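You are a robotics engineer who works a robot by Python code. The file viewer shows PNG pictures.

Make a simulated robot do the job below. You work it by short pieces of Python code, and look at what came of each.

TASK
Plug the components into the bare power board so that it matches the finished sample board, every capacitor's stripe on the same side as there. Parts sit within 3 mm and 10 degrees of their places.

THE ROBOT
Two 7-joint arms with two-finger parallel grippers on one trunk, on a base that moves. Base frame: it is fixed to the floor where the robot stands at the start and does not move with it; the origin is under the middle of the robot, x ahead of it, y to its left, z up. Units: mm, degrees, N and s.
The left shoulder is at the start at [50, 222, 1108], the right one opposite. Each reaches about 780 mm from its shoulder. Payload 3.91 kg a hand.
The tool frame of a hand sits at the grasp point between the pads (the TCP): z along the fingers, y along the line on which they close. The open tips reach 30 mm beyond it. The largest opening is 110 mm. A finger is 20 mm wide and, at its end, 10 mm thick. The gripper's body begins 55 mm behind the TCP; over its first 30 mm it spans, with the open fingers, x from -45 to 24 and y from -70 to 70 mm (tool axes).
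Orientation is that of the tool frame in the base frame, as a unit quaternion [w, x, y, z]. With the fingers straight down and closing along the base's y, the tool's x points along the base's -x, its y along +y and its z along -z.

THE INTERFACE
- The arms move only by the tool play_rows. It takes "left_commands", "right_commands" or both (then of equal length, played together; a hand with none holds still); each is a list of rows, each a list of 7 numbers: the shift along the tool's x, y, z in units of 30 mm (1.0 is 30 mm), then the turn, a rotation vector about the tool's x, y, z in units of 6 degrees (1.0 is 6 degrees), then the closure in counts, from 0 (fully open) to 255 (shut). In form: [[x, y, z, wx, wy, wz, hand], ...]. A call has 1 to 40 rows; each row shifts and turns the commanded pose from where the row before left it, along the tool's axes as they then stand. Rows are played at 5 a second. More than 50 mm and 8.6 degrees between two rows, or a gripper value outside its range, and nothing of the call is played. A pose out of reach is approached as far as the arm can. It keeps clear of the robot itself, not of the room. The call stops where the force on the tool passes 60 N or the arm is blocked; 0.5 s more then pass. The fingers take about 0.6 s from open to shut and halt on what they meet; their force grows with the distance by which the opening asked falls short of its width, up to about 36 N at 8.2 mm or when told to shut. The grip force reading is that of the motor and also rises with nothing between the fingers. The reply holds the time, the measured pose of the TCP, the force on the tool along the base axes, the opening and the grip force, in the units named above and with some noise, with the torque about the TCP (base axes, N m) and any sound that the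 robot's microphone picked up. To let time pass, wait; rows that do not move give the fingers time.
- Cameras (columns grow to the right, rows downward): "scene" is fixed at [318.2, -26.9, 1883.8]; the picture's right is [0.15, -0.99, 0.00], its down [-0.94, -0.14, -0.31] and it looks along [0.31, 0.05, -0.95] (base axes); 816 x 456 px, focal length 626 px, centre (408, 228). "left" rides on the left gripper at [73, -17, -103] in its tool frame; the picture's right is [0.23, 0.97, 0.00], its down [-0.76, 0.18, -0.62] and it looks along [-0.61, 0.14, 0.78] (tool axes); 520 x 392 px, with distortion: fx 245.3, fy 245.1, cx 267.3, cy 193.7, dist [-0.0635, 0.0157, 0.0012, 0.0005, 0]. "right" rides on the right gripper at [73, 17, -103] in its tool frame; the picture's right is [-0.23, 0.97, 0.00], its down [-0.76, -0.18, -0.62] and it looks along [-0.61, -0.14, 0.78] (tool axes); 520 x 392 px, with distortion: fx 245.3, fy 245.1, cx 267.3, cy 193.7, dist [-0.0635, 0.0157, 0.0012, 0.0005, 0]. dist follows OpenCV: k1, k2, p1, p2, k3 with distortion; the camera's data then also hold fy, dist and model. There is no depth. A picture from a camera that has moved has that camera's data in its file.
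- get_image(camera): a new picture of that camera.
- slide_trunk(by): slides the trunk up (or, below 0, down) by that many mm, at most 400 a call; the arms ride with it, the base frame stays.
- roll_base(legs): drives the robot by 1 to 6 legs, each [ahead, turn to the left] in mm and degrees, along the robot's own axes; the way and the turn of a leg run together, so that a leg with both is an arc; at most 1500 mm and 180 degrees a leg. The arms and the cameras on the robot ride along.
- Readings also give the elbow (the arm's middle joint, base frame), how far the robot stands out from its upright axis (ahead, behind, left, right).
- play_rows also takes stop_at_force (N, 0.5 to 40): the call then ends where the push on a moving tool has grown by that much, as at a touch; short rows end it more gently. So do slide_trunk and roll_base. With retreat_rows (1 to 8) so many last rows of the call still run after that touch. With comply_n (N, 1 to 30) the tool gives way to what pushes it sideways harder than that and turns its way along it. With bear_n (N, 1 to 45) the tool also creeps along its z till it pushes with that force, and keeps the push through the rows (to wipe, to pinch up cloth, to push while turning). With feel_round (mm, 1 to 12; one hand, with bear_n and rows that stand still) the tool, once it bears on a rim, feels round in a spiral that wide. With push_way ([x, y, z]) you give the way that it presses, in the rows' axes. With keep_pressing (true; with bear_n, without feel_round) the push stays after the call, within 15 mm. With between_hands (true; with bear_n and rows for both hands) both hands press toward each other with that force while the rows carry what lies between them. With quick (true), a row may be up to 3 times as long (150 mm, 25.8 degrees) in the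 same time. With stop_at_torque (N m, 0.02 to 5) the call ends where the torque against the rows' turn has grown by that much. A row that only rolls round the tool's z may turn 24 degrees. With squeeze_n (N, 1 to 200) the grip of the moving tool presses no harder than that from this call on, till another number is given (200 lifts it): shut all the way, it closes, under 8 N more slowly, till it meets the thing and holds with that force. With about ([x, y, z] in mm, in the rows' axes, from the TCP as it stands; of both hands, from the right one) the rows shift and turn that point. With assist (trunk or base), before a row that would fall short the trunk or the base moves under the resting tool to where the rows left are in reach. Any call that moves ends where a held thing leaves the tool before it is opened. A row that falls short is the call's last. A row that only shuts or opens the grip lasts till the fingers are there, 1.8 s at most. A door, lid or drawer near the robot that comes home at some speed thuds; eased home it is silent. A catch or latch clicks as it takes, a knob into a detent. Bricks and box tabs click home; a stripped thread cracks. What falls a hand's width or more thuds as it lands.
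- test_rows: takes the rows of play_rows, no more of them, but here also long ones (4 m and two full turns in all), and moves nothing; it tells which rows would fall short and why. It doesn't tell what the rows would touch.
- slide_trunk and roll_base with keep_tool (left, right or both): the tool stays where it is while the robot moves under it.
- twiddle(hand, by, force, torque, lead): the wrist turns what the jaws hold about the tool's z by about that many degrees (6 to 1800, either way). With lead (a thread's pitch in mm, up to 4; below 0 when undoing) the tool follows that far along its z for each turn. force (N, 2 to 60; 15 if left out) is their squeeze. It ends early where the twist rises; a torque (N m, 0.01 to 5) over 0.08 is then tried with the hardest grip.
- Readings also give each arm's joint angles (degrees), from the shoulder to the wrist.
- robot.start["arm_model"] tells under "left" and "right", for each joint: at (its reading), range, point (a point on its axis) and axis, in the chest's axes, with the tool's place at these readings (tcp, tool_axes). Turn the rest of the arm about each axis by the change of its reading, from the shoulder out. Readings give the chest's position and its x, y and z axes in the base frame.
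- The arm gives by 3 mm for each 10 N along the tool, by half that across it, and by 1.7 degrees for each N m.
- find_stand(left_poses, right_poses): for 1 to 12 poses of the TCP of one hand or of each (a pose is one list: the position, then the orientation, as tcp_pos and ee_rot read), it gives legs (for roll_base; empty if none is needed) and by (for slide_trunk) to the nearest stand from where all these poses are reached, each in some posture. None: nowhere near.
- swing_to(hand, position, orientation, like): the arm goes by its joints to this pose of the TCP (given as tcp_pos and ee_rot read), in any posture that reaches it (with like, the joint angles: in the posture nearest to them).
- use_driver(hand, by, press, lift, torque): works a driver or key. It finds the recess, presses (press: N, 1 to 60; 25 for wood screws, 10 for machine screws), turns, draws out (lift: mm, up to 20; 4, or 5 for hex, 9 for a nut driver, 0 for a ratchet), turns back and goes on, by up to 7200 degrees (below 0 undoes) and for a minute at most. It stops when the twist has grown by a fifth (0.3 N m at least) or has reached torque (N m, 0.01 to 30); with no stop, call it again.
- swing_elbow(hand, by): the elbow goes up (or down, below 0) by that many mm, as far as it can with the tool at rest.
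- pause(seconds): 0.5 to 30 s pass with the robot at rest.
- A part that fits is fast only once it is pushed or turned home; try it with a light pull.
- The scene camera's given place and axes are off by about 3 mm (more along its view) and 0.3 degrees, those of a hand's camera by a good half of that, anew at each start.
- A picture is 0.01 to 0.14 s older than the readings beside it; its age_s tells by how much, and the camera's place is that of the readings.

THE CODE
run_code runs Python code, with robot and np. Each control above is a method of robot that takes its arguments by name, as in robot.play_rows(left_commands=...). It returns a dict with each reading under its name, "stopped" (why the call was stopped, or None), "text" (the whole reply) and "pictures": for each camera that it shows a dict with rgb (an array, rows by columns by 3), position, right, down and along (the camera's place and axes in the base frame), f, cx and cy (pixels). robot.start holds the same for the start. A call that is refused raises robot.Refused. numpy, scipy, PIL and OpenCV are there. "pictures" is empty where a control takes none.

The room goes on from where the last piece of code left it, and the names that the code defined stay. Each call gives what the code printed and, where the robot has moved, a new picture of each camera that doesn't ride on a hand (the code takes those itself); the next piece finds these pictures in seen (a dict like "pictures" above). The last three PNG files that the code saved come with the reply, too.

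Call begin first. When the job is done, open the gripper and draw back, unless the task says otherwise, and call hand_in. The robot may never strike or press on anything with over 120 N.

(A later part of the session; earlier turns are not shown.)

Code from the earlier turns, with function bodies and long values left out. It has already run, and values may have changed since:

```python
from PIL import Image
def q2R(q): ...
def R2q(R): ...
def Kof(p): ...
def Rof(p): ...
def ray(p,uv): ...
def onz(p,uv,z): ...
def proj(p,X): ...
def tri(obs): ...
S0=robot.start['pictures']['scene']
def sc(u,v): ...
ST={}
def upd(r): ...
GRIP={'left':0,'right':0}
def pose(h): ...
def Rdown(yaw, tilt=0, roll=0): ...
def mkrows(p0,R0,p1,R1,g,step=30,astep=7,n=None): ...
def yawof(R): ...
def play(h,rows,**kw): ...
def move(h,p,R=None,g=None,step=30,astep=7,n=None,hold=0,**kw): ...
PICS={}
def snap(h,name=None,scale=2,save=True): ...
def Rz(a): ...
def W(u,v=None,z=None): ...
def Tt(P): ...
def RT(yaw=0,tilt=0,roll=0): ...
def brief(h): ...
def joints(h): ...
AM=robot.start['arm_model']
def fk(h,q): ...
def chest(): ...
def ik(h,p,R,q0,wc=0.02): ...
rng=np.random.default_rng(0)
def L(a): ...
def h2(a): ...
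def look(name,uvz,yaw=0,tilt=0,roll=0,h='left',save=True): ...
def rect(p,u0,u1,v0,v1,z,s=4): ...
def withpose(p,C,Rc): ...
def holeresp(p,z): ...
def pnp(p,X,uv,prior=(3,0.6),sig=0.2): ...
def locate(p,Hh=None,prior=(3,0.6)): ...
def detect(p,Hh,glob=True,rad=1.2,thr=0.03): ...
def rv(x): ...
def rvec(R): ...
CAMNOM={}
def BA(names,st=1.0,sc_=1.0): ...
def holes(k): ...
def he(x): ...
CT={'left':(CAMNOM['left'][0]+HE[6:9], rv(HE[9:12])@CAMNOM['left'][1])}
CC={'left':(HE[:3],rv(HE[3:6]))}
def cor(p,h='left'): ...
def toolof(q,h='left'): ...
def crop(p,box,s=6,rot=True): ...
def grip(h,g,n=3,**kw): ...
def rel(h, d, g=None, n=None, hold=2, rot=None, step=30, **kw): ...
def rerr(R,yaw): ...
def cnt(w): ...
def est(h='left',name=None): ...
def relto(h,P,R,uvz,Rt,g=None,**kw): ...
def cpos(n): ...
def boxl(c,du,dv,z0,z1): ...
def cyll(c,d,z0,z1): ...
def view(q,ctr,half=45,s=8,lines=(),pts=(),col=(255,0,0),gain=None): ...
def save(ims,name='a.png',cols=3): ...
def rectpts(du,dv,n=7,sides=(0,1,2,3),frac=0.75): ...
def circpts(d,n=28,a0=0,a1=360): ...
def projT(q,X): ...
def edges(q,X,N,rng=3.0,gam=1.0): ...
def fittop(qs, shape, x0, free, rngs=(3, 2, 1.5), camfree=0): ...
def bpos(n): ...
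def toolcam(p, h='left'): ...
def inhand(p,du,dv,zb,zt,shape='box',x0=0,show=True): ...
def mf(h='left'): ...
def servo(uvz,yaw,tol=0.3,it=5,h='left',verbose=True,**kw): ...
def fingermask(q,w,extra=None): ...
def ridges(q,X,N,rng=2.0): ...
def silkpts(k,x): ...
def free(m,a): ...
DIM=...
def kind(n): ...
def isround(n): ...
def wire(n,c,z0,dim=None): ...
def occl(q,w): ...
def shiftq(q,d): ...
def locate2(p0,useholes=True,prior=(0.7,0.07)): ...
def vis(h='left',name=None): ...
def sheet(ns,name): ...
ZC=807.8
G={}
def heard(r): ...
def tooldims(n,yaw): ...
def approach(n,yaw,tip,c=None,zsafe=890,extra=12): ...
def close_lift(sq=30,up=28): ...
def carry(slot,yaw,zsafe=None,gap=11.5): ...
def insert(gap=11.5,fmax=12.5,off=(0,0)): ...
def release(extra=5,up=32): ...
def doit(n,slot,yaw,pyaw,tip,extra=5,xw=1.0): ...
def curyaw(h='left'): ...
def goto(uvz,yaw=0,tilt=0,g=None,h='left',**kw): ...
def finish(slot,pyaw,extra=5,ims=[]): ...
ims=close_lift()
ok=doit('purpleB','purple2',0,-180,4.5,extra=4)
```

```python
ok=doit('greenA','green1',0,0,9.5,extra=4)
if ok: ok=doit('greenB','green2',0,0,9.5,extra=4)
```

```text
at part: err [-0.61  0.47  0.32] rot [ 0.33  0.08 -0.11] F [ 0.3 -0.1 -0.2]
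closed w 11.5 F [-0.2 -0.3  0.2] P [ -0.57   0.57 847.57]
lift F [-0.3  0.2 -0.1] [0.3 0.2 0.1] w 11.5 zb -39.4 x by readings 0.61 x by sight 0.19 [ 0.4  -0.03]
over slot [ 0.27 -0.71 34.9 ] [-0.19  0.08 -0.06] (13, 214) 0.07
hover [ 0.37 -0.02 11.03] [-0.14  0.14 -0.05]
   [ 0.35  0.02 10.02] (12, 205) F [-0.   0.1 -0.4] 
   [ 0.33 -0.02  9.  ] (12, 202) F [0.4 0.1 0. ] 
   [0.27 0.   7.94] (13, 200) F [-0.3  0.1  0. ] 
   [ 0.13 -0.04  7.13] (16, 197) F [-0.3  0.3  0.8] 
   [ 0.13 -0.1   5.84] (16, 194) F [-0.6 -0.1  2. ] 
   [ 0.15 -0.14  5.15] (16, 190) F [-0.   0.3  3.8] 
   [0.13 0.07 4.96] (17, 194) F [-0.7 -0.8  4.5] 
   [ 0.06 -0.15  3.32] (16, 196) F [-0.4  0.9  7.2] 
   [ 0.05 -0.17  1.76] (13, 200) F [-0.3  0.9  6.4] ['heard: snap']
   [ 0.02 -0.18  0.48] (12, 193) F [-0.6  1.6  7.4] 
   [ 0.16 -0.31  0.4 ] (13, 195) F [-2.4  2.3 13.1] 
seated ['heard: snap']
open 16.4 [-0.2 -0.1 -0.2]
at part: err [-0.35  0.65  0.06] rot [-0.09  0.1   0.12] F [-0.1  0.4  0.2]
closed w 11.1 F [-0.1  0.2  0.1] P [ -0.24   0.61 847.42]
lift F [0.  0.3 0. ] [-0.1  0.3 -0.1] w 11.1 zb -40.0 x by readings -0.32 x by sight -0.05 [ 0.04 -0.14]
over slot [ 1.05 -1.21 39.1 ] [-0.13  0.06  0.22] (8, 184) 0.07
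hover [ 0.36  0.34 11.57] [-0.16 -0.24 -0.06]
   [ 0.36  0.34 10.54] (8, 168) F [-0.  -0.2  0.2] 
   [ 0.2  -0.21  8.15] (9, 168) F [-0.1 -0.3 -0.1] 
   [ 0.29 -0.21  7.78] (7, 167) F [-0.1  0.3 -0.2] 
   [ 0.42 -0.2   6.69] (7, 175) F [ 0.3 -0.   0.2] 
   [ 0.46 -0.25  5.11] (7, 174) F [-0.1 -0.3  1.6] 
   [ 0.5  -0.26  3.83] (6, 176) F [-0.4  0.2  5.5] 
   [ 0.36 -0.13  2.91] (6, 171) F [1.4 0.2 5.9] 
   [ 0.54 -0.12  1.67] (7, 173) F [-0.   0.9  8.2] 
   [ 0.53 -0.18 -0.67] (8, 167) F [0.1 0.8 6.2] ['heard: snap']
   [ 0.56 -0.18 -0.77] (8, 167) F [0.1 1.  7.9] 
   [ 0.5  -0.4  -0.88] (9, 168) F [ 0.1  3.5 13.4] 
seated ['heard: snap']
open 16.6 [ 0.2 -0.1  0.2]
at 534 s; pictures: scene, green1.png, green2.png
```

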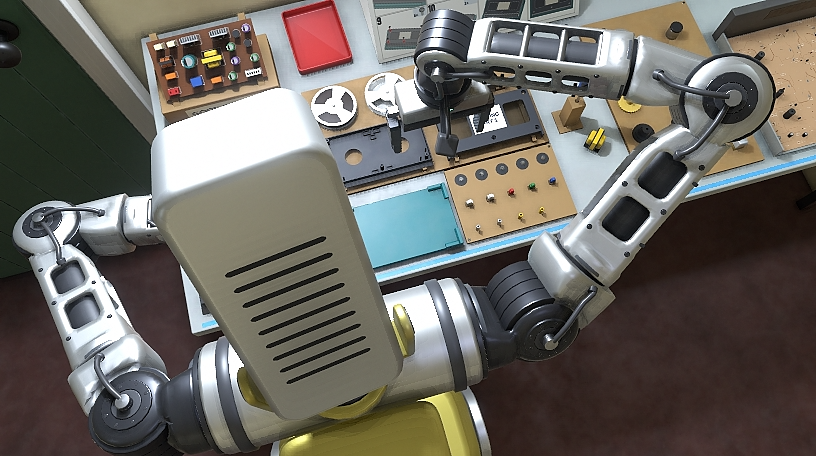

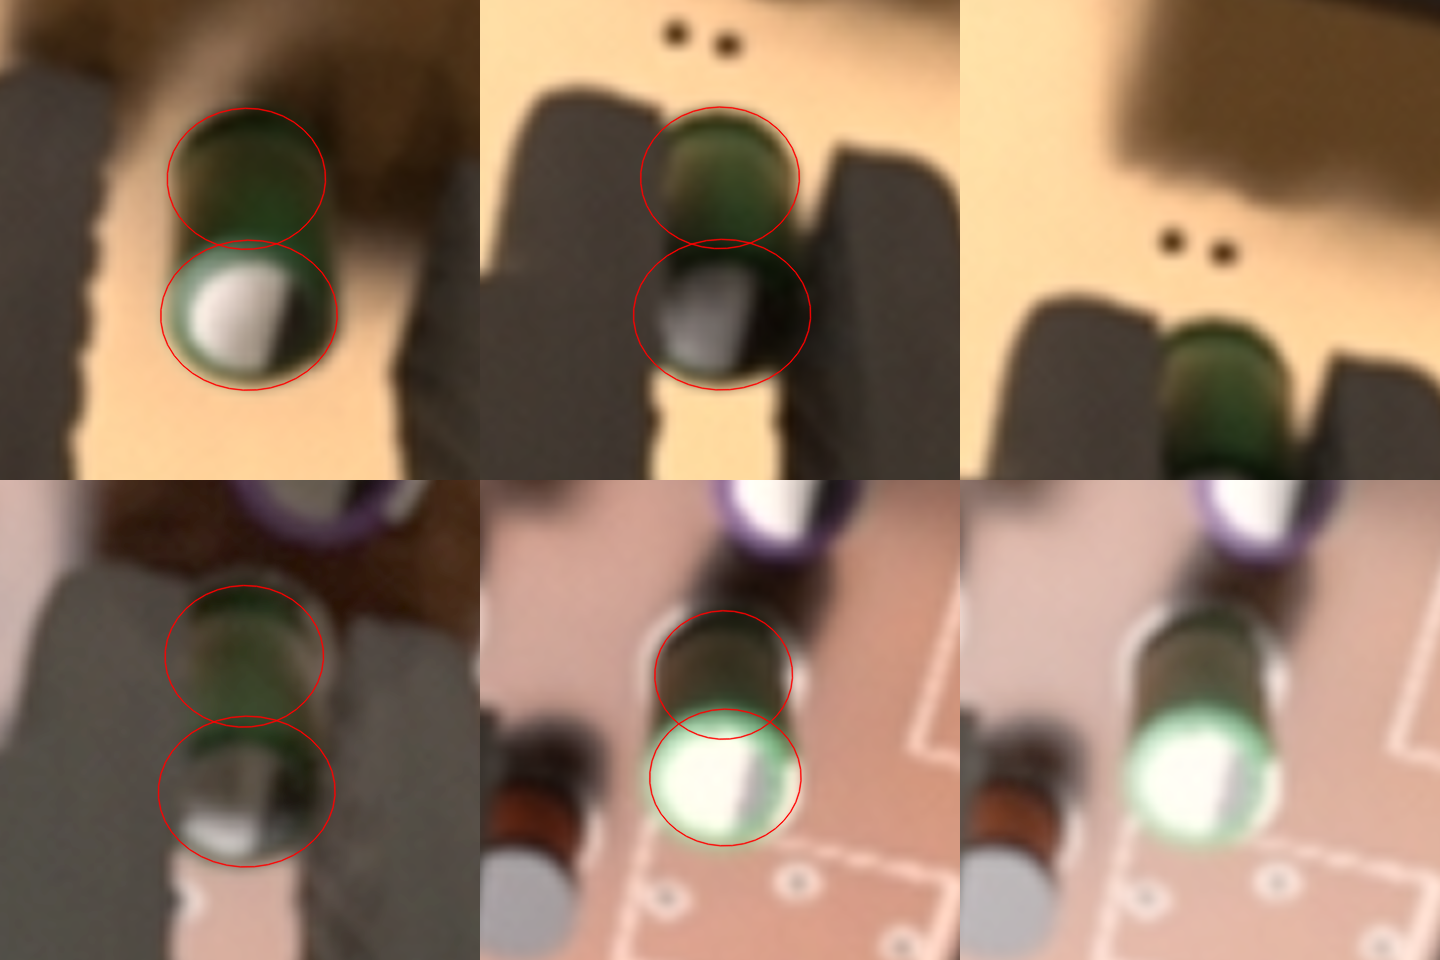

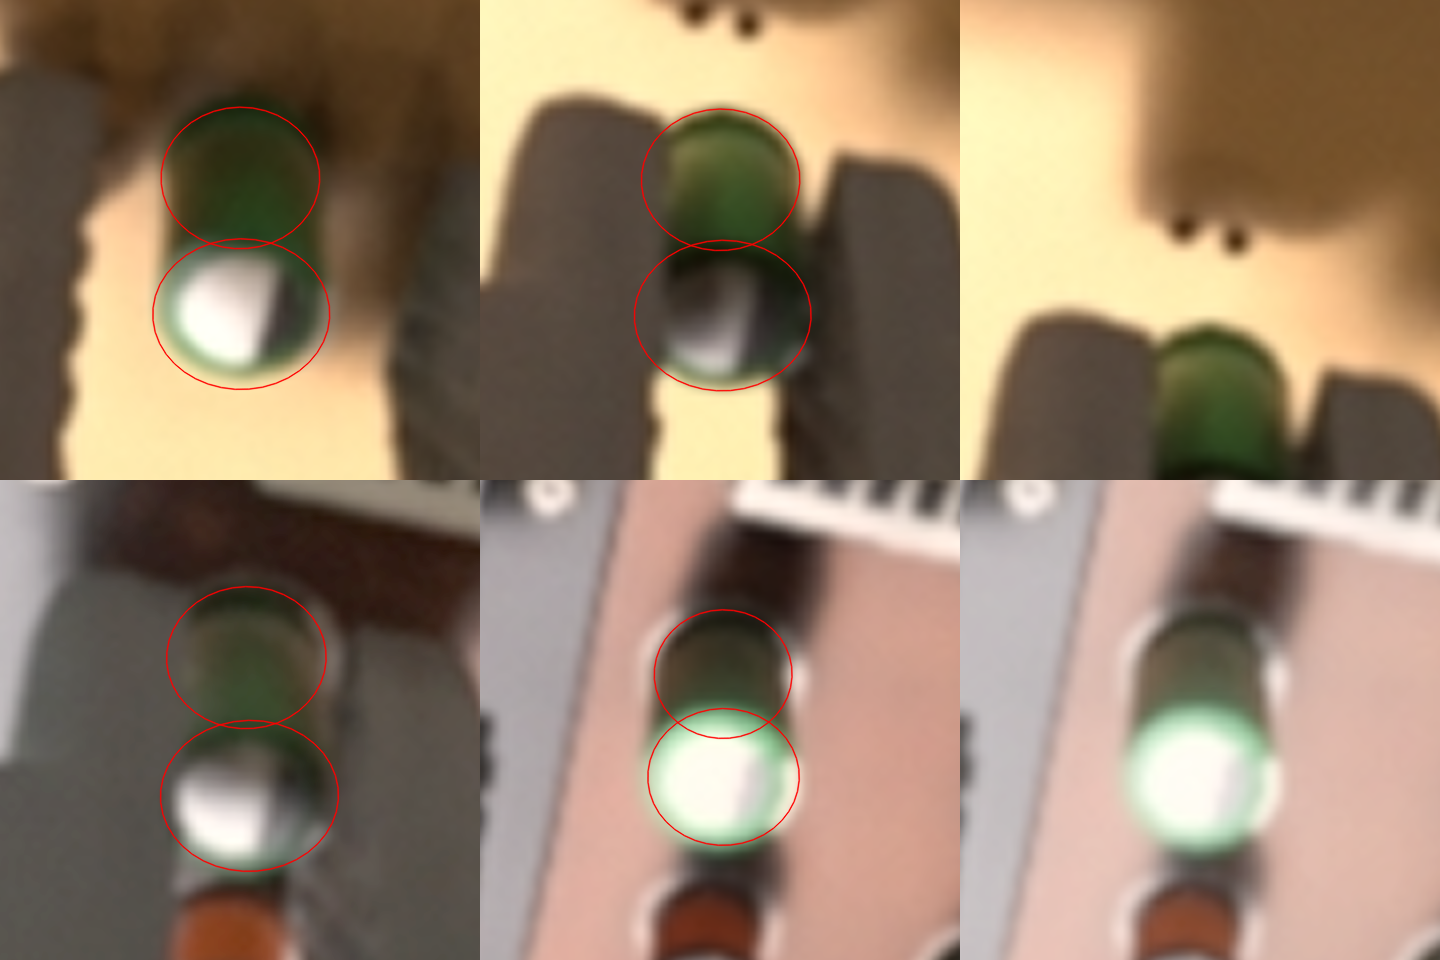

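```python
ok=doit('greenC','green3',0,0,11,extra=3.5)
if ok:
    c=cpos('choke'); vs=[]
    rel('left',[0,0,5],g=cnt(60))
    for (du,dv,z,yaw,tilt) in [(-5,0,880,0,0),(-40,0,878,0,-20),(0,-5,880,-90,0),(-5,40,878,-90,-20)]:
        goto((c[0]+du,c[1]+dv,z+12),yaw,tilt); goto((c[0]+du,c[1]+dv,z),yaw,tilt); P,R,q=est(); vs.append(q); print(P,ST['stopped'])
    save([view(q,(*c,ZC+11),30,8,wire('choke',c,ZC)) for q in vs]+[view(q,(*c,ZC+11),30,8,gain=.6) for q in vs],'a.png',4)
```

```text
at part: err [-0.64 -0.2   1.02] rot [-0.09 -0.1  -0.11] F [ 0.2 -0.1 -0.1]
closed w 11.5 F [-0.2 -0.   0.4] P [  0.11  -0.27 849.71]
lift F [-0.5  0.3  0.1] [-0.1  0.  -0. ] w 11.5 zb -41.8 x by readings 0.34 x by sight -0.30 [-0.12 -0.48]
over slot [-0.23 -0.56 39.86] [0.1  0.18 0.23] (2, 68) 0.08
hover [ 0.32  0.18 11.4 ] [0.13 0.15 0.18]
   [ 0.26  0.23 10.33] (0, 64) F [-0.2  0.1 -0.2] 
   [0.2  0.21 8.39] (1, 67) F [-0.1  0.   0.1] 
   [0.2  0.2  6.96] (1, 64) F [-0.2 -0.1  0.9] 
   [0.25 0.11 6.03] (0, 70) F [-0.  -0.   1.6] 
   [ 0.34 -0.04  5.1 ] (1, 70) F [-1.6  0.5  3.4] 
   [ 0.45 -0.25  4.18] (0, 70) F [-1.7  1.2  5. ] 
   [ 0.45 -0.36  3.33] (0, 62) F [-1.9  0.8  6.2] 
   [ 0.44 -0.56  1.3 ] (0, 64) F [-2.1  1.5  6.5] ['heard: snap']
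   [ 0.27 -0.52  0.54] (0, 61) F [-0.8  1.3  6.2] 
   [ 0.24 -0.53  0.11] (1, 61) F [-1.1  1.6  7.8] 
   [ 0.13 -0.77  0.12] (0, 59) F [-0.9  3.5 13.6] 
seated ['heard: snap']
open 16.6 [-0.3 -0.1 -0.1]
[885.04 133.85 879.32] None
[850.18 133.34 878.37] None
[891.74 127.17 880.4 ] None
[885.47 171.98 877.35] None
at 580 s; pictures: scene, green3.png, a.png
```

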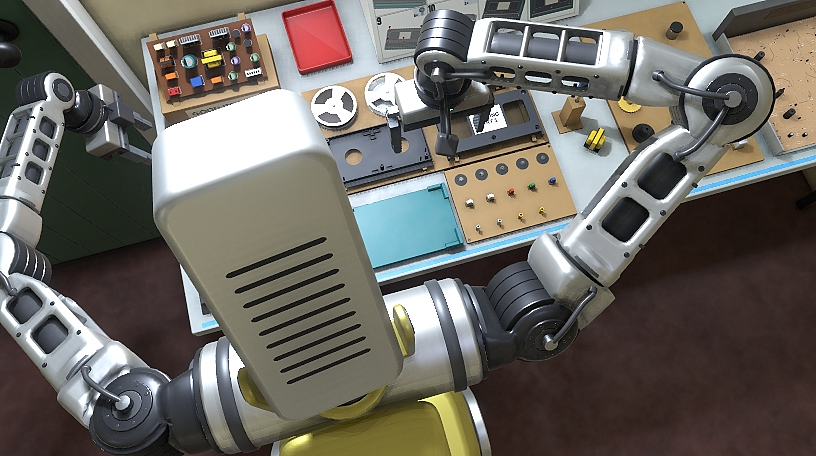

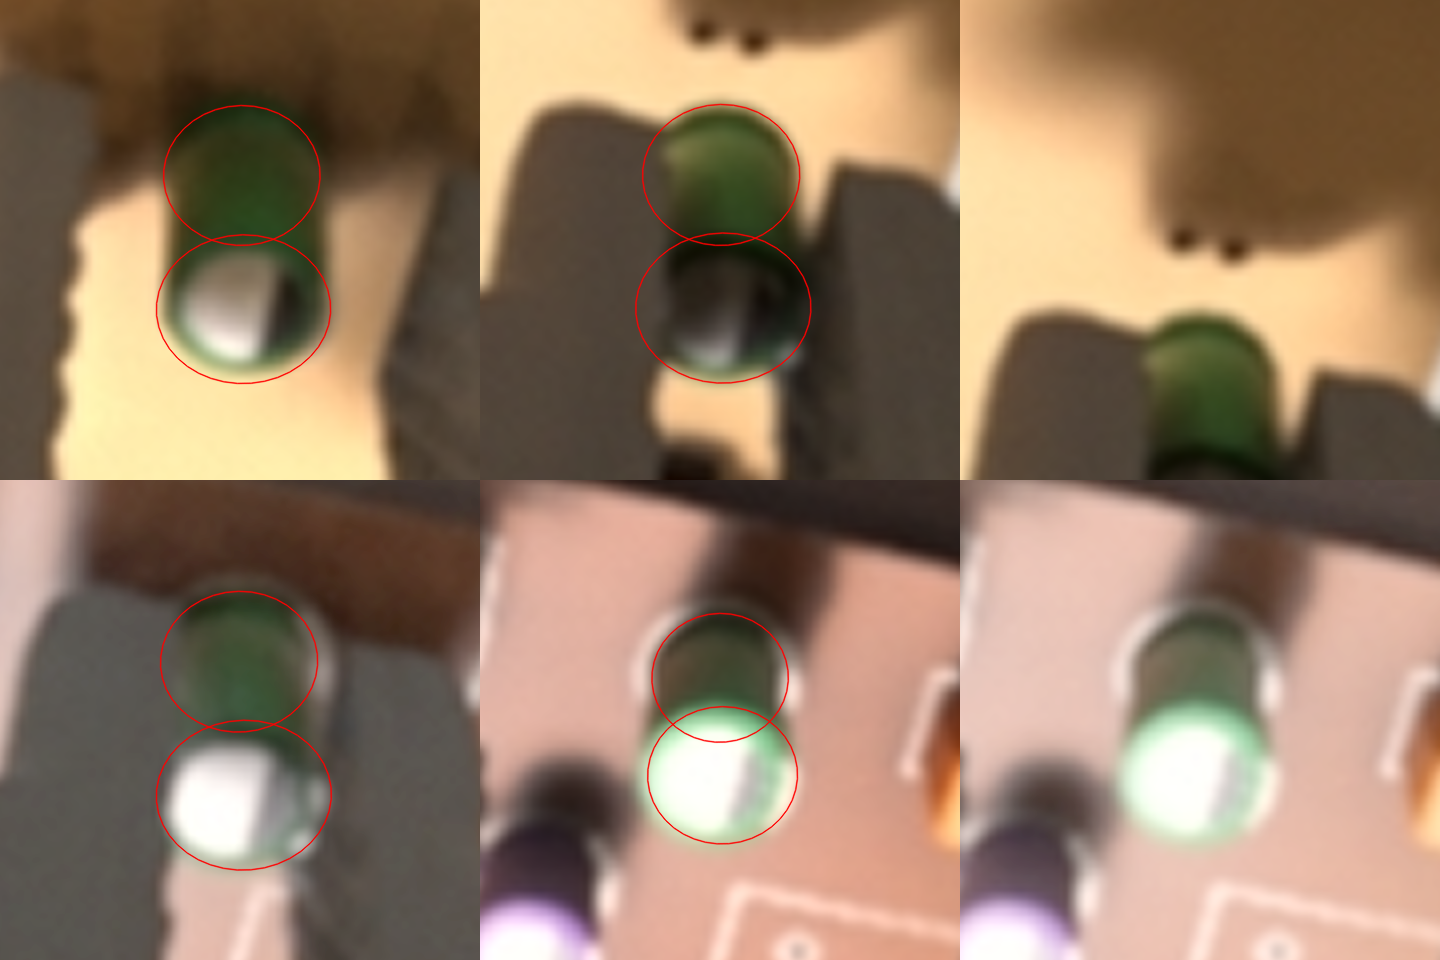

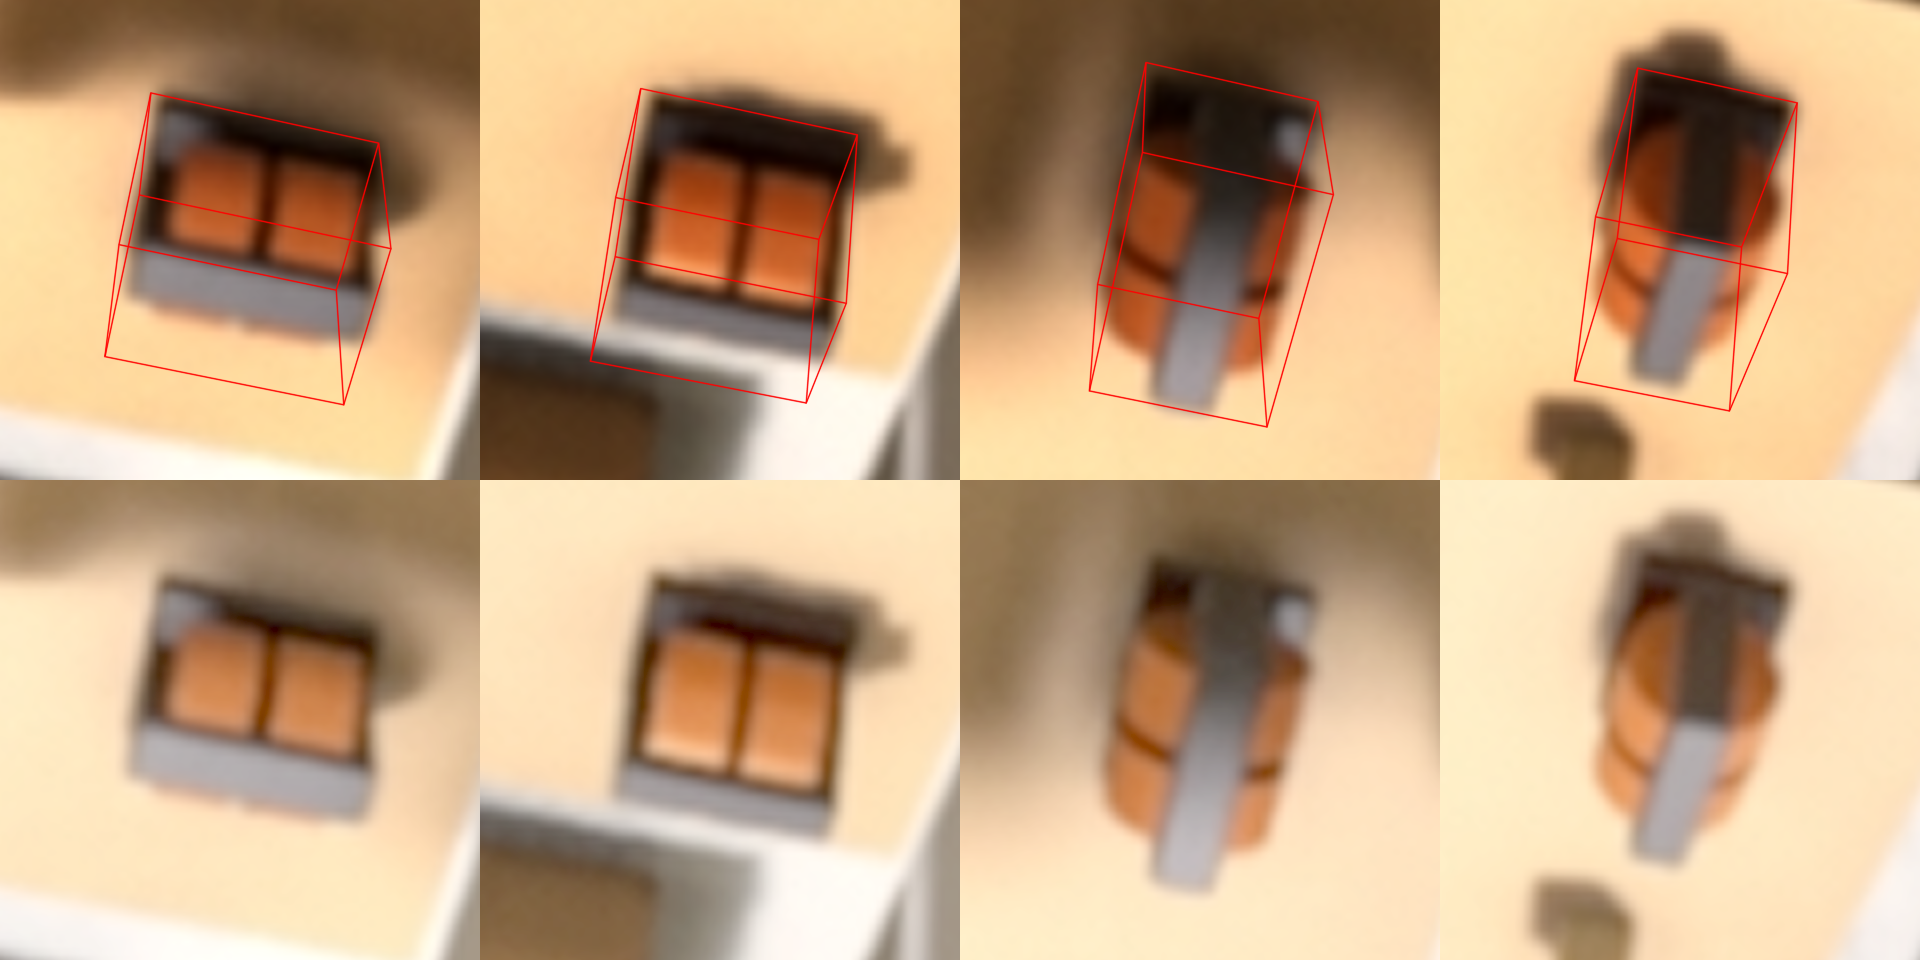

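```python
x,e=fittop(vs,'box',[*c,ZC+21,5.5,21.5,0],[0,1,2,3,4],rngs=(2,2,1.5,1.5)); print(x[:2]-c,x[2]-ZC,x[3:],e)
CHT=x.copy()
def edgex(p,specs,x0,yr=4):
    q=toolcam(p); out=[]
    for (ox,z) in specs:
        x=x0
        for rg in(2.5,1.5):
            X=np.c_[np.full(7,x+ox),np.linspace(-yr,yr,7)+1,np.full(7,z)];N=np.tile([1.,0],(7,1))
            e=edges(q,X,N,rg); J=((projT(q,X+[1,0,0])-projT(q,X))*e[1]).sum(1)
            d=((e[0]-projT(q,X))*e[1]).sum(1)/J; ok=e[2]>.3
            if ok.any(): x=x+np.median(d[ok])
        out.append(x)
    return np.array(out)
DIM['choke']=(15.5,21.8,round(CHT[2]-ZC,1))
goto((c[0]-10,c[1],892),-45)
approach('choke',0,6); ims=close_lift()
hh=DIM['choke'][2]; zb=G['zb']; b=CHT[3]/2
o=edgex(G['q3'],[(-7.75,zb),(-b,zb+hh),(b,zb+hh)],G['xr']); print(o)
ims[1]=view(toolcam(G['q3']),(0,0,zb+hh/2),30,8,boxl((G['xr'],0),15.5,21.8,zb,zb+3)+boxl((G['xr'],0),2*b,21.8,zb+hh,zb+hh))
save(ims)
```

```text
[-0.02  0.39] 21.08307023062605 [ 5.79 22.02  0.  ] 0.3486197580673065
at part: err [-1.13  0.48 -0.4 ] rot [ 0.25  0.07 -0.2 ] F [ 0.1 -0.   0.3]
closed w 20.5 F [ 0.2  0.2 -0.1] P [ -1.13   0.49 843.4 ]
lift F [ 0.3  0.2 -0.2] [-0.1  0.2  0. ] w 20.5 zb -35.9 x by readings 0.74 x by sight -0.47 [ 0.2  -1.13]
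[ 0.57 -0.93  0.21]
at 590 s; pictures: scene, a.png
```

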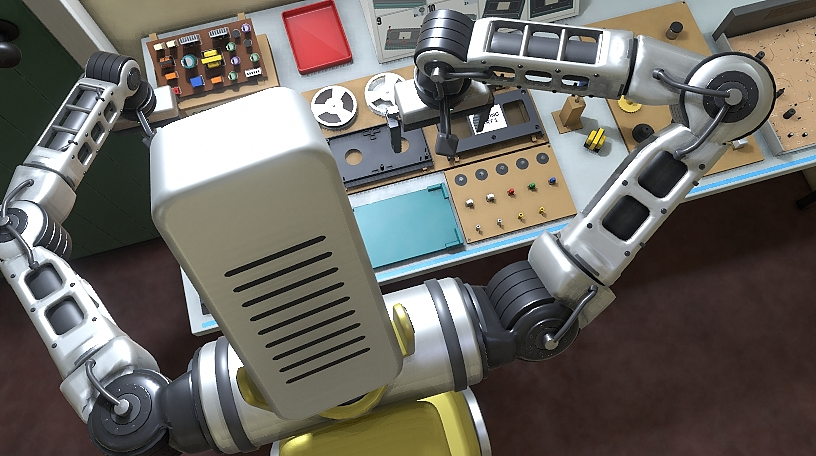

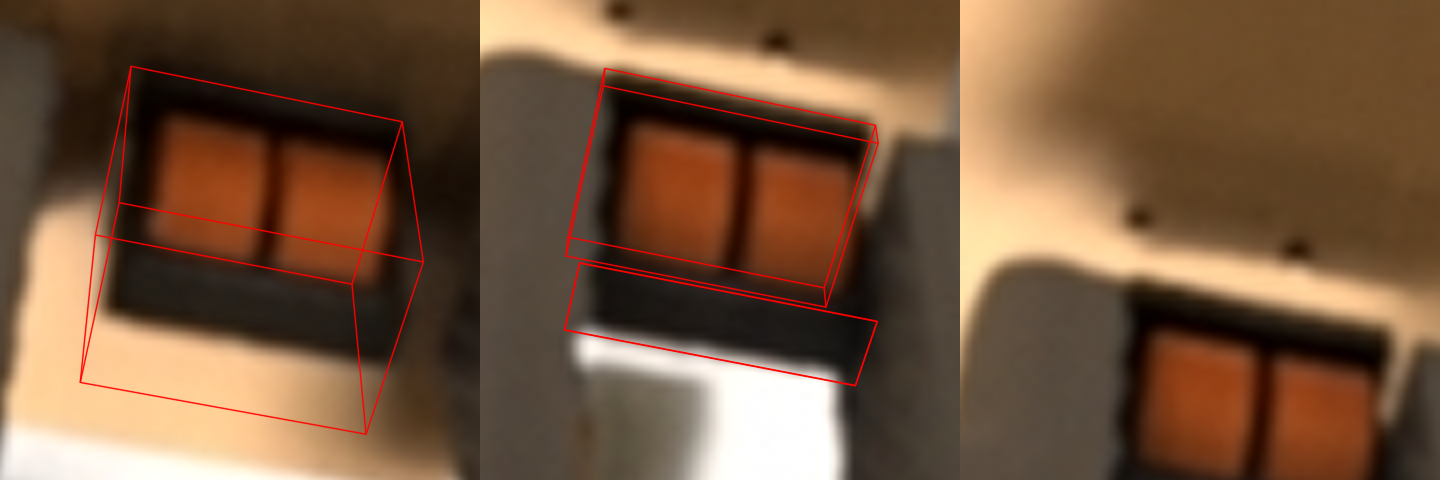

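```python
G['x']=0.45
finish('choke',0)
```

```text
over slot [ 2.05  1.18 42.22] [ 0.23 -0.11  0.3 ] (12, 184) 0.07
in hand now 0.5412028350094731 [0.54 0.54] [80.6, 58.7, -97.8, 131.8, 75.5, -81.8, 74.9]
hover [ 0.05  0.32 10.95] [ 0.29 -0.18  0.28]
   [0.11 0.18 9.85] (8, 120) F [-0.1  0.3 -0.3] 
   [0.05 0.22 8.75] (5, 99) F [-0.3  0.1  0.2] 
   [ 0.11 -0.89  7.27] (7, 116) F [ 0.6 -0.   0.5] 
   [ 0.18 -0.38  5.53] (5, 96) F [ 2.6 -0.3  1.6] 
   [ 0.2  -0.14  4.87] (7, 124) F [ 3.  -0.3  3.8] 
   [ 0.19 -0.09  3.9 ] (10, 123) F [ 2.9 -0.1  5.2] 
   [ 0.21 -0.02  3.26] (9, 122) F [ 2.5 -0.1  6.3] 
   [ 0.13 -0.39  2.43] (5, 88) F [2.3 1.9 8.2] 
   [ 0.21 -0.17  0.09] (9, 113) F [ 2.  -0.3  5.6] ['heard: snap']
   [ 0.22 -0.21 -0.05] (8, 95) F [ 2.  -0.1  9.6] 
   [ 0.25 -0.24 -0.1 ] (10, 110) F [ 1.2  0.1 12.4] 
   [ 0.37 -0.27 -0.03] (6, 76) F [-0.6  1.5 15.5] 
seated ['heard: snap']
open 27.0 [ 0.3 -0.  -0.1]
at 619 s; pictures: scene, choke.png
```

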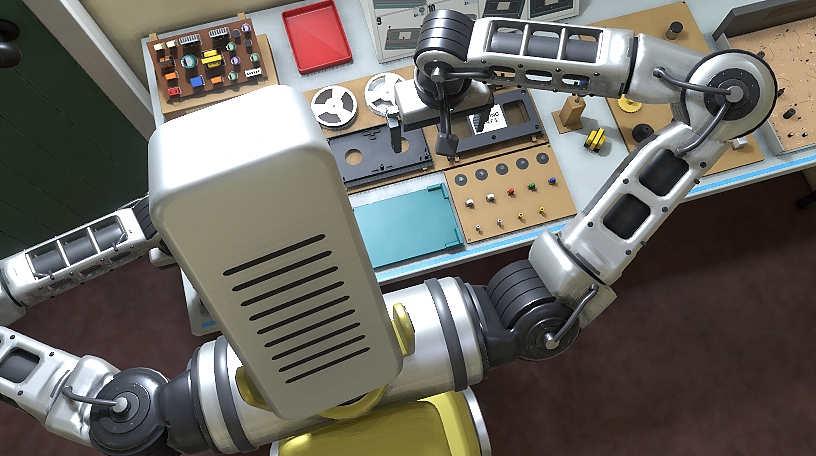

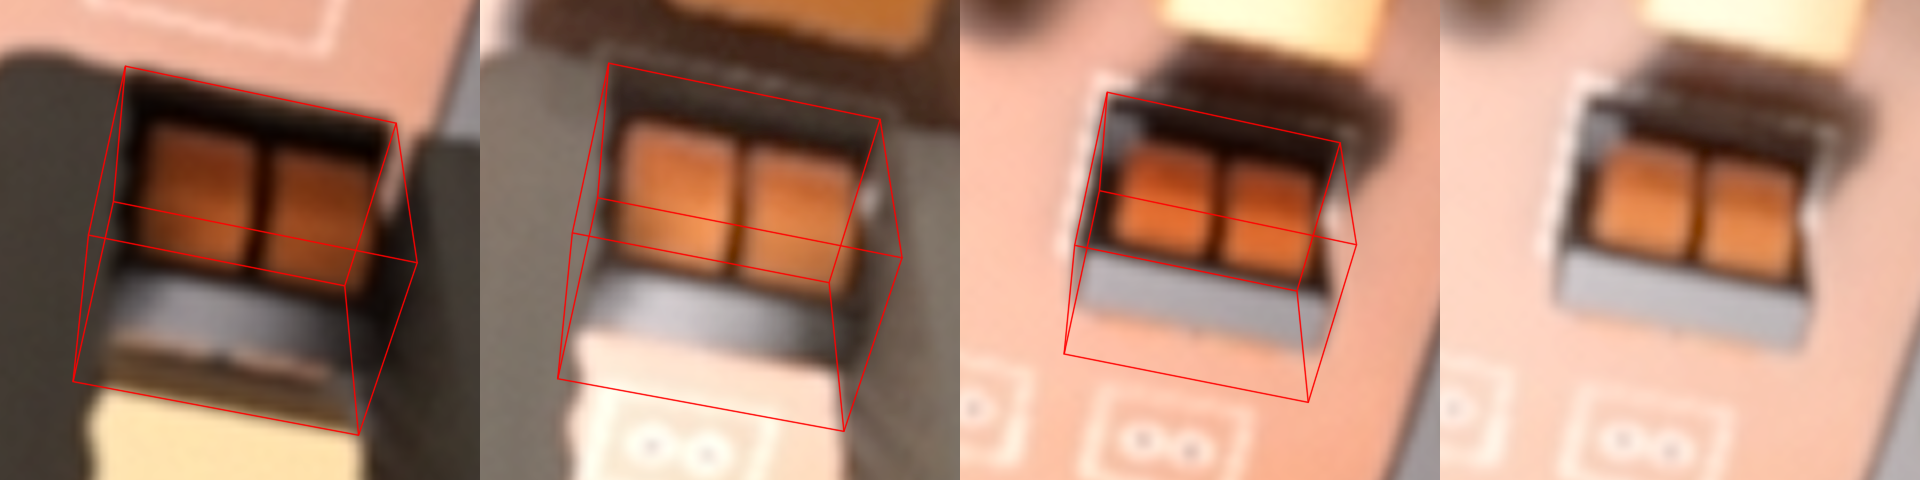

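```python
rel('left',[0,0,60]); goto((720,230,1000),0); joints('left'); brief('right'); joints('right')
r1=PICS['r1']
for nm,a,b in [('trafo top',(122,313),(530+470/7,60+545/7)),('driver top',(41,551),(596,63)),('driver handle low',(140,441),(530+360/7,60+235/7)),('stand top',(163,411),(530+330/7,60+287/7)),('yellow gear',(92,387),(530+712/7,60+268/7))]:
    X,e=tri([(r1,h2(a)),(S0,b)]); print(nm,Tt(X),e)
pR=snap('right','r2')
```

```text
[89.3, 71.4, -86.0, 110.2, 90.7, -93.3, 39.1] elbow [ 481.58  393.07 1171.8 ] chest [ 319.55 -103.13 1173.  ]
right t 621.7 uvz [ 656.52 -303.45 1097.8 ] yaw 0.0 zax [-0.004, -0.001, -1.0] F [0.1, -0.2, 0.0] T [0.02, -0.03, -0.04] w 109.8 gf 0.2 stop None
[140.2, 50.7, -123.0, 123.8, -60.3, 81.8, -118.3] elbow [ 502.9  -550.01 1323.5 ] chest [ 319.55 -103.13 1173.  ]
trafo top [ 688.67 -636.84  824.49] [array([0.7, 2.4]), array([0.2, 2. ])]
driver top [ 749.73 -606.6   997.1 ] [array([1.7, 1.8]), array([0.8, 1.4])]
driver handle low [ 746.94 -603.34  910.23] [array([0.2, 0.4]), array([0.1, 0.3])]
stand top [ 747.2  -604.26  880.33] [array([0.8, 1.4]), array([0.5, 1.2])]
yellow gear [ 753.58 -738.8   810.05] [array([1.4, 2.8]), array([0.8, 2.8])]
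at 622 s; pictures: scene, r2.png
```

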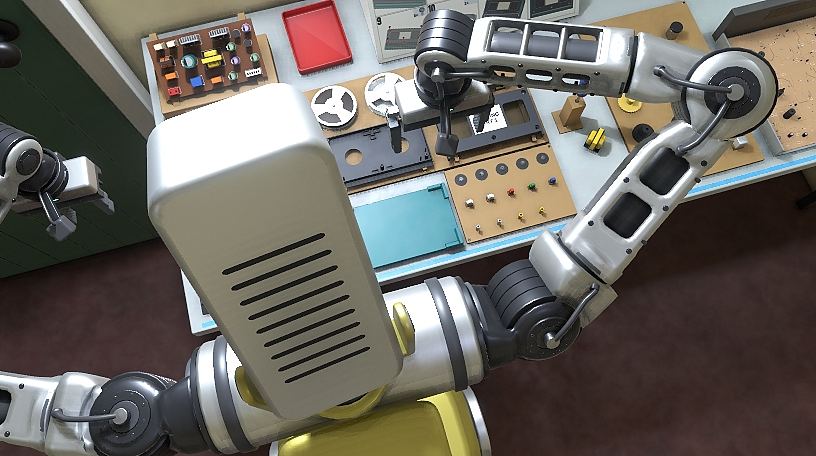

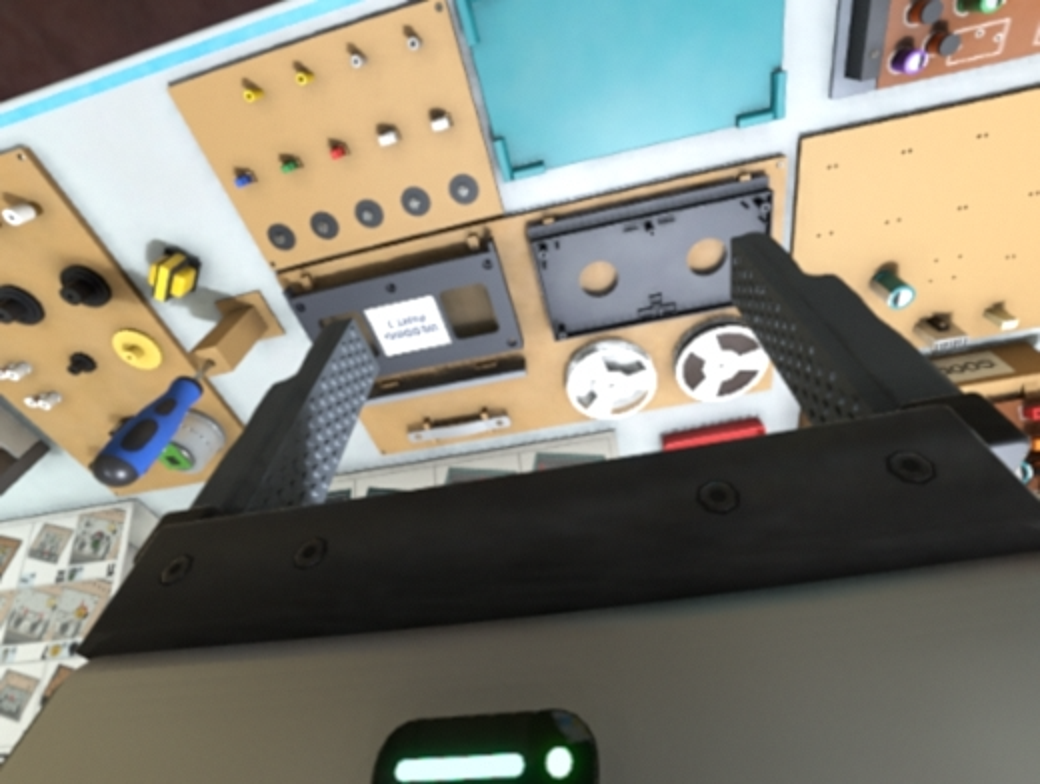

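```python
CT['right']=(CAMNOM['right'][0].copy(),CAMNOM['right'][1].copy()); CC['right']=(np.zeros(3),np.eye(3))
a=Tt(onz(S0,[(530+437/7,60+615/7),(530+505/7,60+482/7)],830)); d=a[1]-a[0]; print(a,np.degrees(np.arctan2(d[1],d[0])),np.linalg.norm(d))
cpo,Cax=chest()
def ikT(h,uvz,R,q0): return ik(h,Cax.T@(W(uvz)-cpo),Cax.T@R,q0)
rg=np.array(AM['right']['range']); out=[]
for k in range(12):
    q,e,m=ikT('right',(675,-650,850),RT(48,-22),rng.uniform(rg[:,0],rg[:,1]))
    if e<1 and not any(np.abs(q-o).max()<10 for o in out):
        out.append(q); q2,e2,m2=ikT('right',(620,-450,1000),RT(0,-22),q); q3,e3,m3=ikT('right',(745,-5,860),RT(0,-22),q2)
        print(np.round(q),'%.0f'%m,'|',np.round(q2),'%.0f %.1f'%(m2,e2),'|',np.round(q3),'%.0f %.1f'%(m3,e3),'elbow',Tt(Cax@fk('right',q)[2][3]+cpo))
```

```text
[[ 673.63 -619.58  830.  ]
 [ 705.39 -651.11  830.  ]] -44.8007973770197 44.746156219330295
[ 17.  90. -46.  78. -59.  53. 105.] 57 | [ -2. 147. -35. 140. -38.   7. 172.] 0 22.8 | [-66. 147.  49. 124.  62. -29. 101.] 0 192.3 elbow [ 385.99 -623.1  1162.75]
[ -56.  128.  -26.   78. -150.  -42. -128.] 10 | [  14.  127.  -31.  144.  -98.   38. -130.] 0 0.3 | [ -66.  147.   49.  124. -118.   29.  -79.] 0 192.3 elbow [ 526.06 -564.35 1258.23]
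[ 66.  14.  96.  78. 127. 103.  39.] 12 | [144. -13. 135. 144.  99.  44.  58.] 0 0.3 | [ 71. -23. 147.   2.  53.  75. 172.] 0 171.1 elbow [ 627.96 -415.83 1055.57]
[ -1.  49.  28.  78.  65. -96. -73.] 19 | [-29.  66.  40. 144.  71. -95.  36.] 0 0.3 | [ 61.  -3. -85.  84.  39. -91.  84.] 20 0.0 elbow [ 382.81 -555.57  983.68]
[ 89.  21. 119.  78.  97.  81.  30.] 28 | [146. -12. 136. 144.  98.  42.  58.] 0 0.3 | [ 71. -23. 147.   2.  53.  75. 172.] 0 171.1 elbow [ 641.07 -447.14 1159.08]
at 622 s; pictures: none, as the robot has not moved
```

```python
def rgo(uvz,yaw,tilt=0,g=None,test=True,**kw):
    h='right'; P,R,q=est(h)
    rows=mkrows(W(P),R,W(uvz),RT(yaw,tilt),GRIP[h] if g is None else g,step=kw.pop('step',25),astep=6); rows+=[[0]*6+[rows[-1][6]]]*2
    if test:
        t=robot.test_rows(right_commands=rows[:40])['text']
        if 'short' in t and 'none' not in t.lower() and 'no row' not in t.lower(): print('TEST',t); return None
    r=play(h,rows,**kw); P,R,q=est(h); print(P,ST['right_joint angles'],'elbow',Tt(ST['right_elbow']),ST['stopped']); return q
print(robot.test_rows(right_commands=[[0,0,0.1,0,0,0,0]])['text'])
q=rgo((660,-480,1110),-90)
if q is not None: q=rgo((660,-560,1110),-200)
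if q is not None: q=rgo((660,-620,1110),-290)
```

```text
every row is in reach
[ 659.82 -479.75 1110.45] [144.7, 79.7, -123.9, 113.6, -73.6, 104.9, -56.6] elbow [ 419.14 -617.7  1220.3 ] None
[ 659.6  -559.22 1110.62] [139.4, 86.4, -116.7, 103.0, -81.6, 111.3, 37.1] elbow [ 400.83 -621.89 1193.3 ] None
[ 661.84 -620.51 1112.15] [132.9, 87.5, -109.7, 92.2, -87.5, 113.3, 114.9] elbow [ 398.07 -621.2  1189.3 ] None
at 633 s; pictures: scene
```

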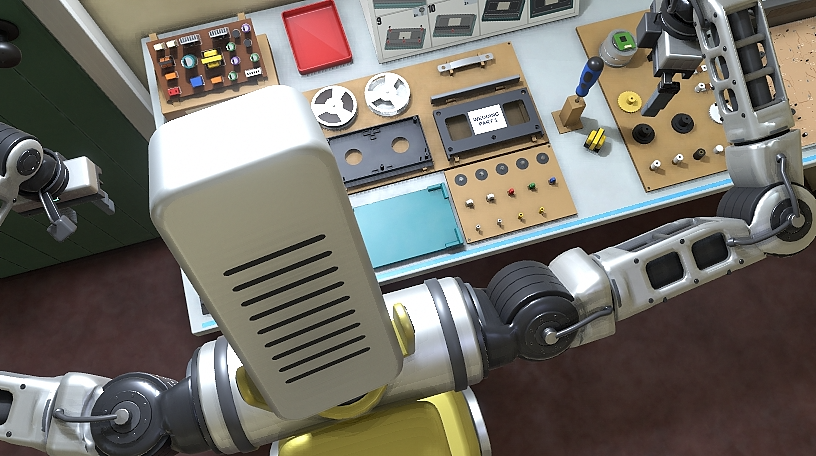

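```python
TV=[]
q=rgo((645,-675,1080),-315,-18,g=cnt(70))
q=rgo((645,-675,960),45,-18); TV.append(q)
q=rgo((650,-675,890),45,-18); TV.append(q)
q=rgo((630,-640,890),15,-18); TV.append(q)
q=rgo((675,-690,890),70,-18); TV.append(q)
save([view(q,(689,-637,820),45,6) for q in TV],'a.png',2)
Image.fromarray(TV[1]['rgb']).resize((1040,784),Image.BICUBIC).save('b.png')
```

```text
[ 644.17 -674.8  1080.19] [132.0, 98.9, -107.3, 83.2, -83.0, 103.8, 123.4] elbow [ 353.72 -622.39 1148.4 ] None
[ 645.1  -675.32  958.39] [127.8, 103.7, -123.7, 85.2, -82.7, 84.0, 118.5] elbow [ 330.18 -618.43 1126.7 ] None
[ 649.71 -673.75  889.67] [121.3, 99.3, -135.2, 81.6, -76.3, 67.3, 114.2] elbow [ 346.48 -620.68 1144.  ] None
[ 629.45 -642.12  890.79] [111.9, 110.2, -123.4, 101.5, -92.7, 62.1, 156.9] elbow [ 291.14 -611.91 1128.7 ] None
[ 675.25 -689.65  889.93] [107.0, 84.3, -130.8, 64.0, -58.6, 72.1, 80.2] elbow [ 413.56 -621.12 1166.9 ] None
at 642 s; pictures: scene, a.png, b.png
```

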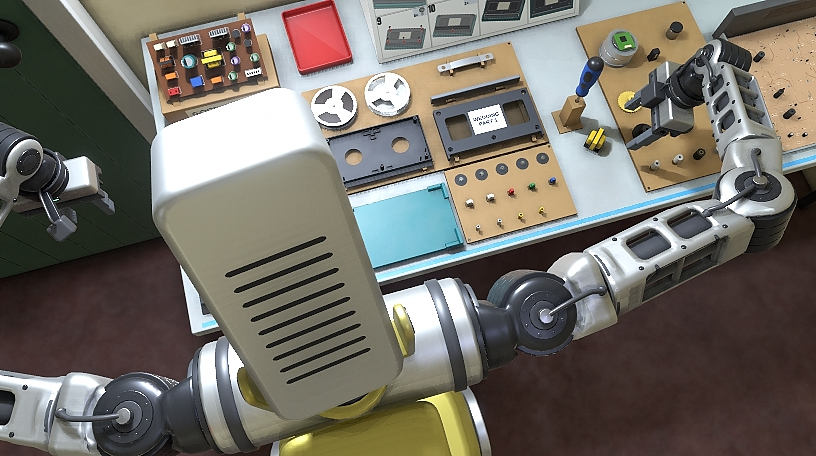

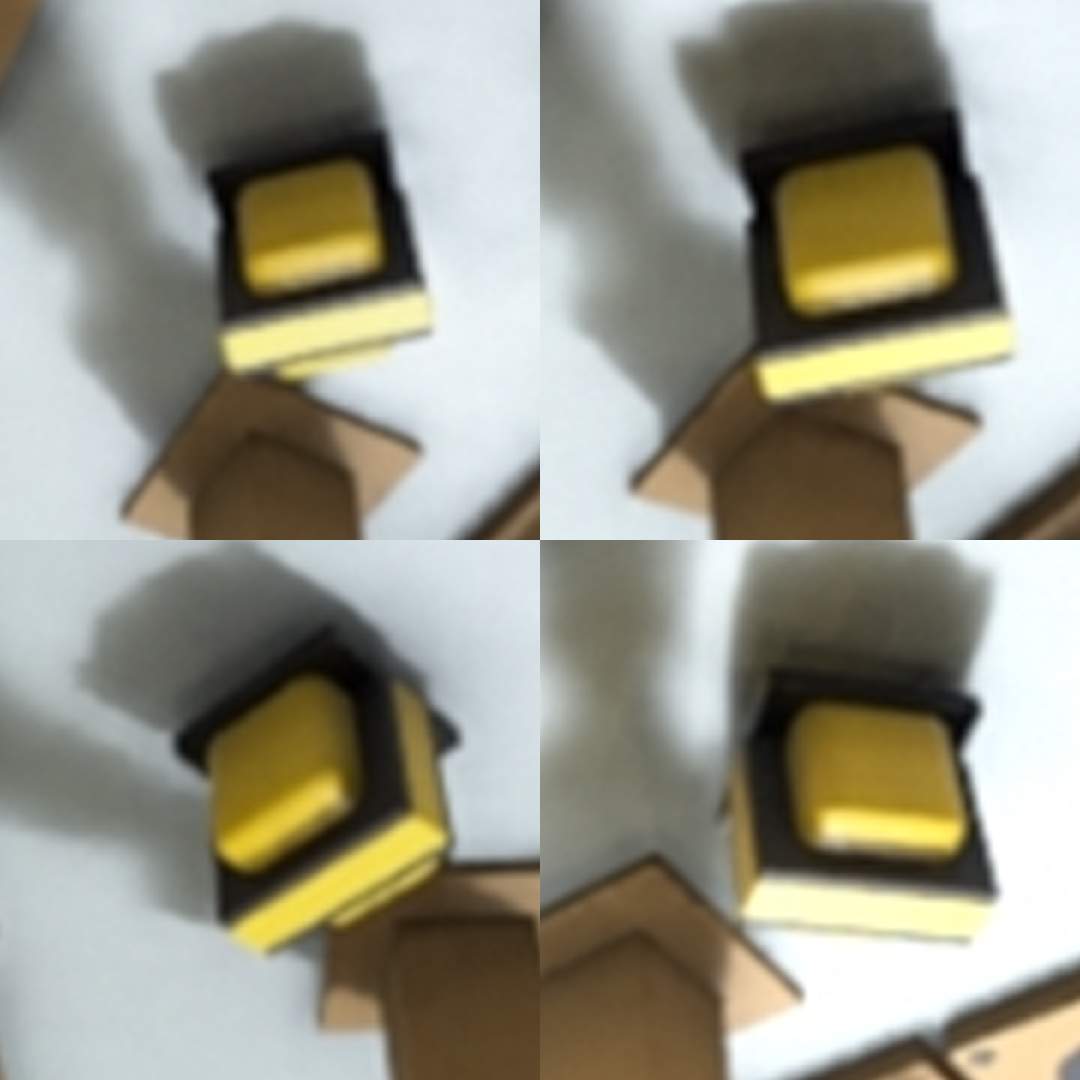

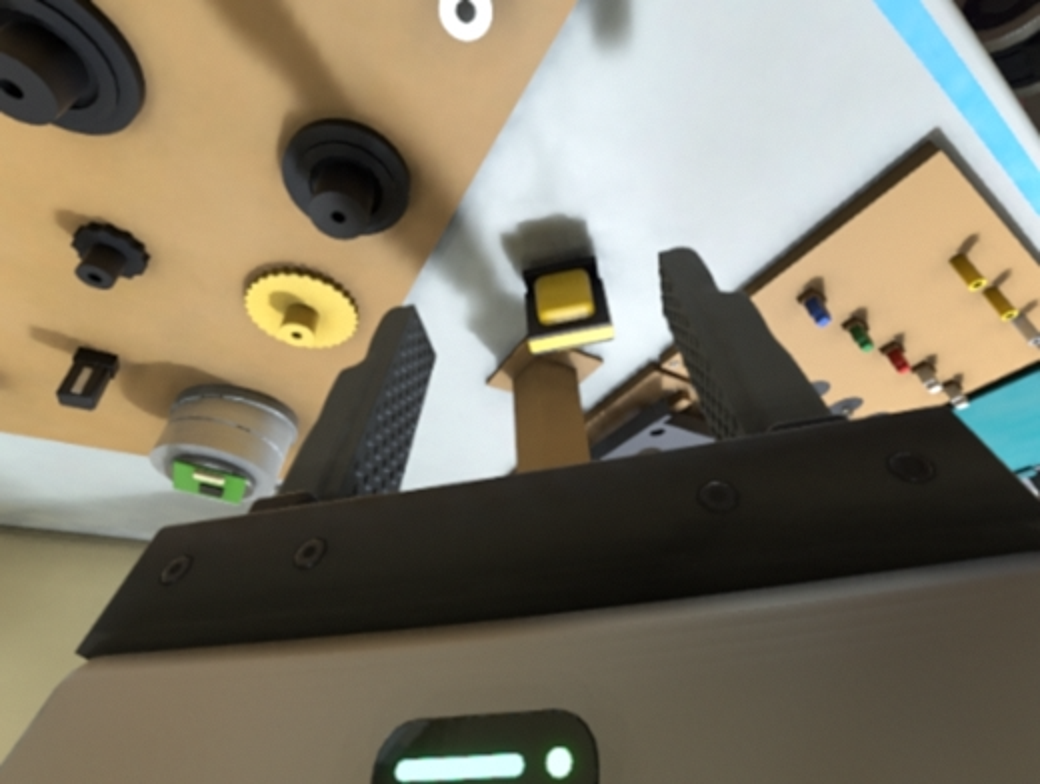

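```python
def unview(q,ctr,half,s,xy):
    c=proj(q,W(ctr)); return np.array([int(round(c[0]))-half,int(round(c[1]))-half])+(np.array(xy)+.5)/s-.5
offs=[(0,0),(540,0),(0,540),(540,540)]
cl={'NL':[(222,335),(756,365),(225,930),(760,880)],'NR':[(430,295),(1012,320),(414,815),(995,903)],'FL':[(232,372),(770,400),(257,952),(742,918)],'FR':[(432,327),(1014,352),(446,840),(970,940)],
'BL':[(208,172),(742,152),(175,737),(770,675)],'BR':[(385,130),(958,110),(332,628),(978,700)]}
TP={}
for k,v in cl.items():
    X,e=tri([(q,unview(q,(689,-637,820),45,6,np.array(a)-o)) for q,a,o in zip(TV,v,offs)]); TP[k]=Tt(X); print(k,TP[k],np.abs(e).max())
ctr=np.mean([TP[k] for k in('NL','NR','FL','FR')],0); d=TP['NR']-TP['NL']+TP['FR']-TP['FL']; d2=TP['BR']-TP['BL']
print(ctr,np.degrees(np.arctan2(d[1],d[0]))-90,np.degrees(np.arctan2(d2[1],d2[0]))-90,np.linalg.norm(d)/2,np.linalg.norm(d2))
x,e=fittop(TV,'box',[*ctr,9,34,np.degrees(np.arctan2(d[1],d[0]))-90],[0,1,2,3,4,5],rngs=(2,1.5,1.5)); print(x,e); TX=x
X,e=tri([(q,unview(q,(689,-637,820),45,6,np.array(a)-o)) for q,a,o in zip(TV,[(122,515),(632,488),(320,1030),(0,0)],offs)][:3]); print('stand foot',Tt(X),e)
```

```text
NL [ 694.39 -645.13  836.4 ] 0.5
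NR [ 670.59 -620.02  836.4 ] 1.1
FL [ 700.1  -639.93  836.57] 1.0
FR [ 676.4  -614.93  835.95] 1.2
BL [ 685.64 -651.19  806.28] 0.8
BR [ 663.57 -629.39  807.18] 1.1
[ 685.37 -630.    836.33] 43.471206554478044 45.36262421828317 34.52471212466409 31.03412550254406
[ 685.79 -629.62  835.81    9.45   34.89   43.88] 0.4597120283015366
stand foot [ 768.71 -624.62  804.48] [array([0.4, 0.3]), array([-0.2,  0.4]), array([-0.4, -0.6])]
at 642 s; pictures: none, as the robot has not moved
```

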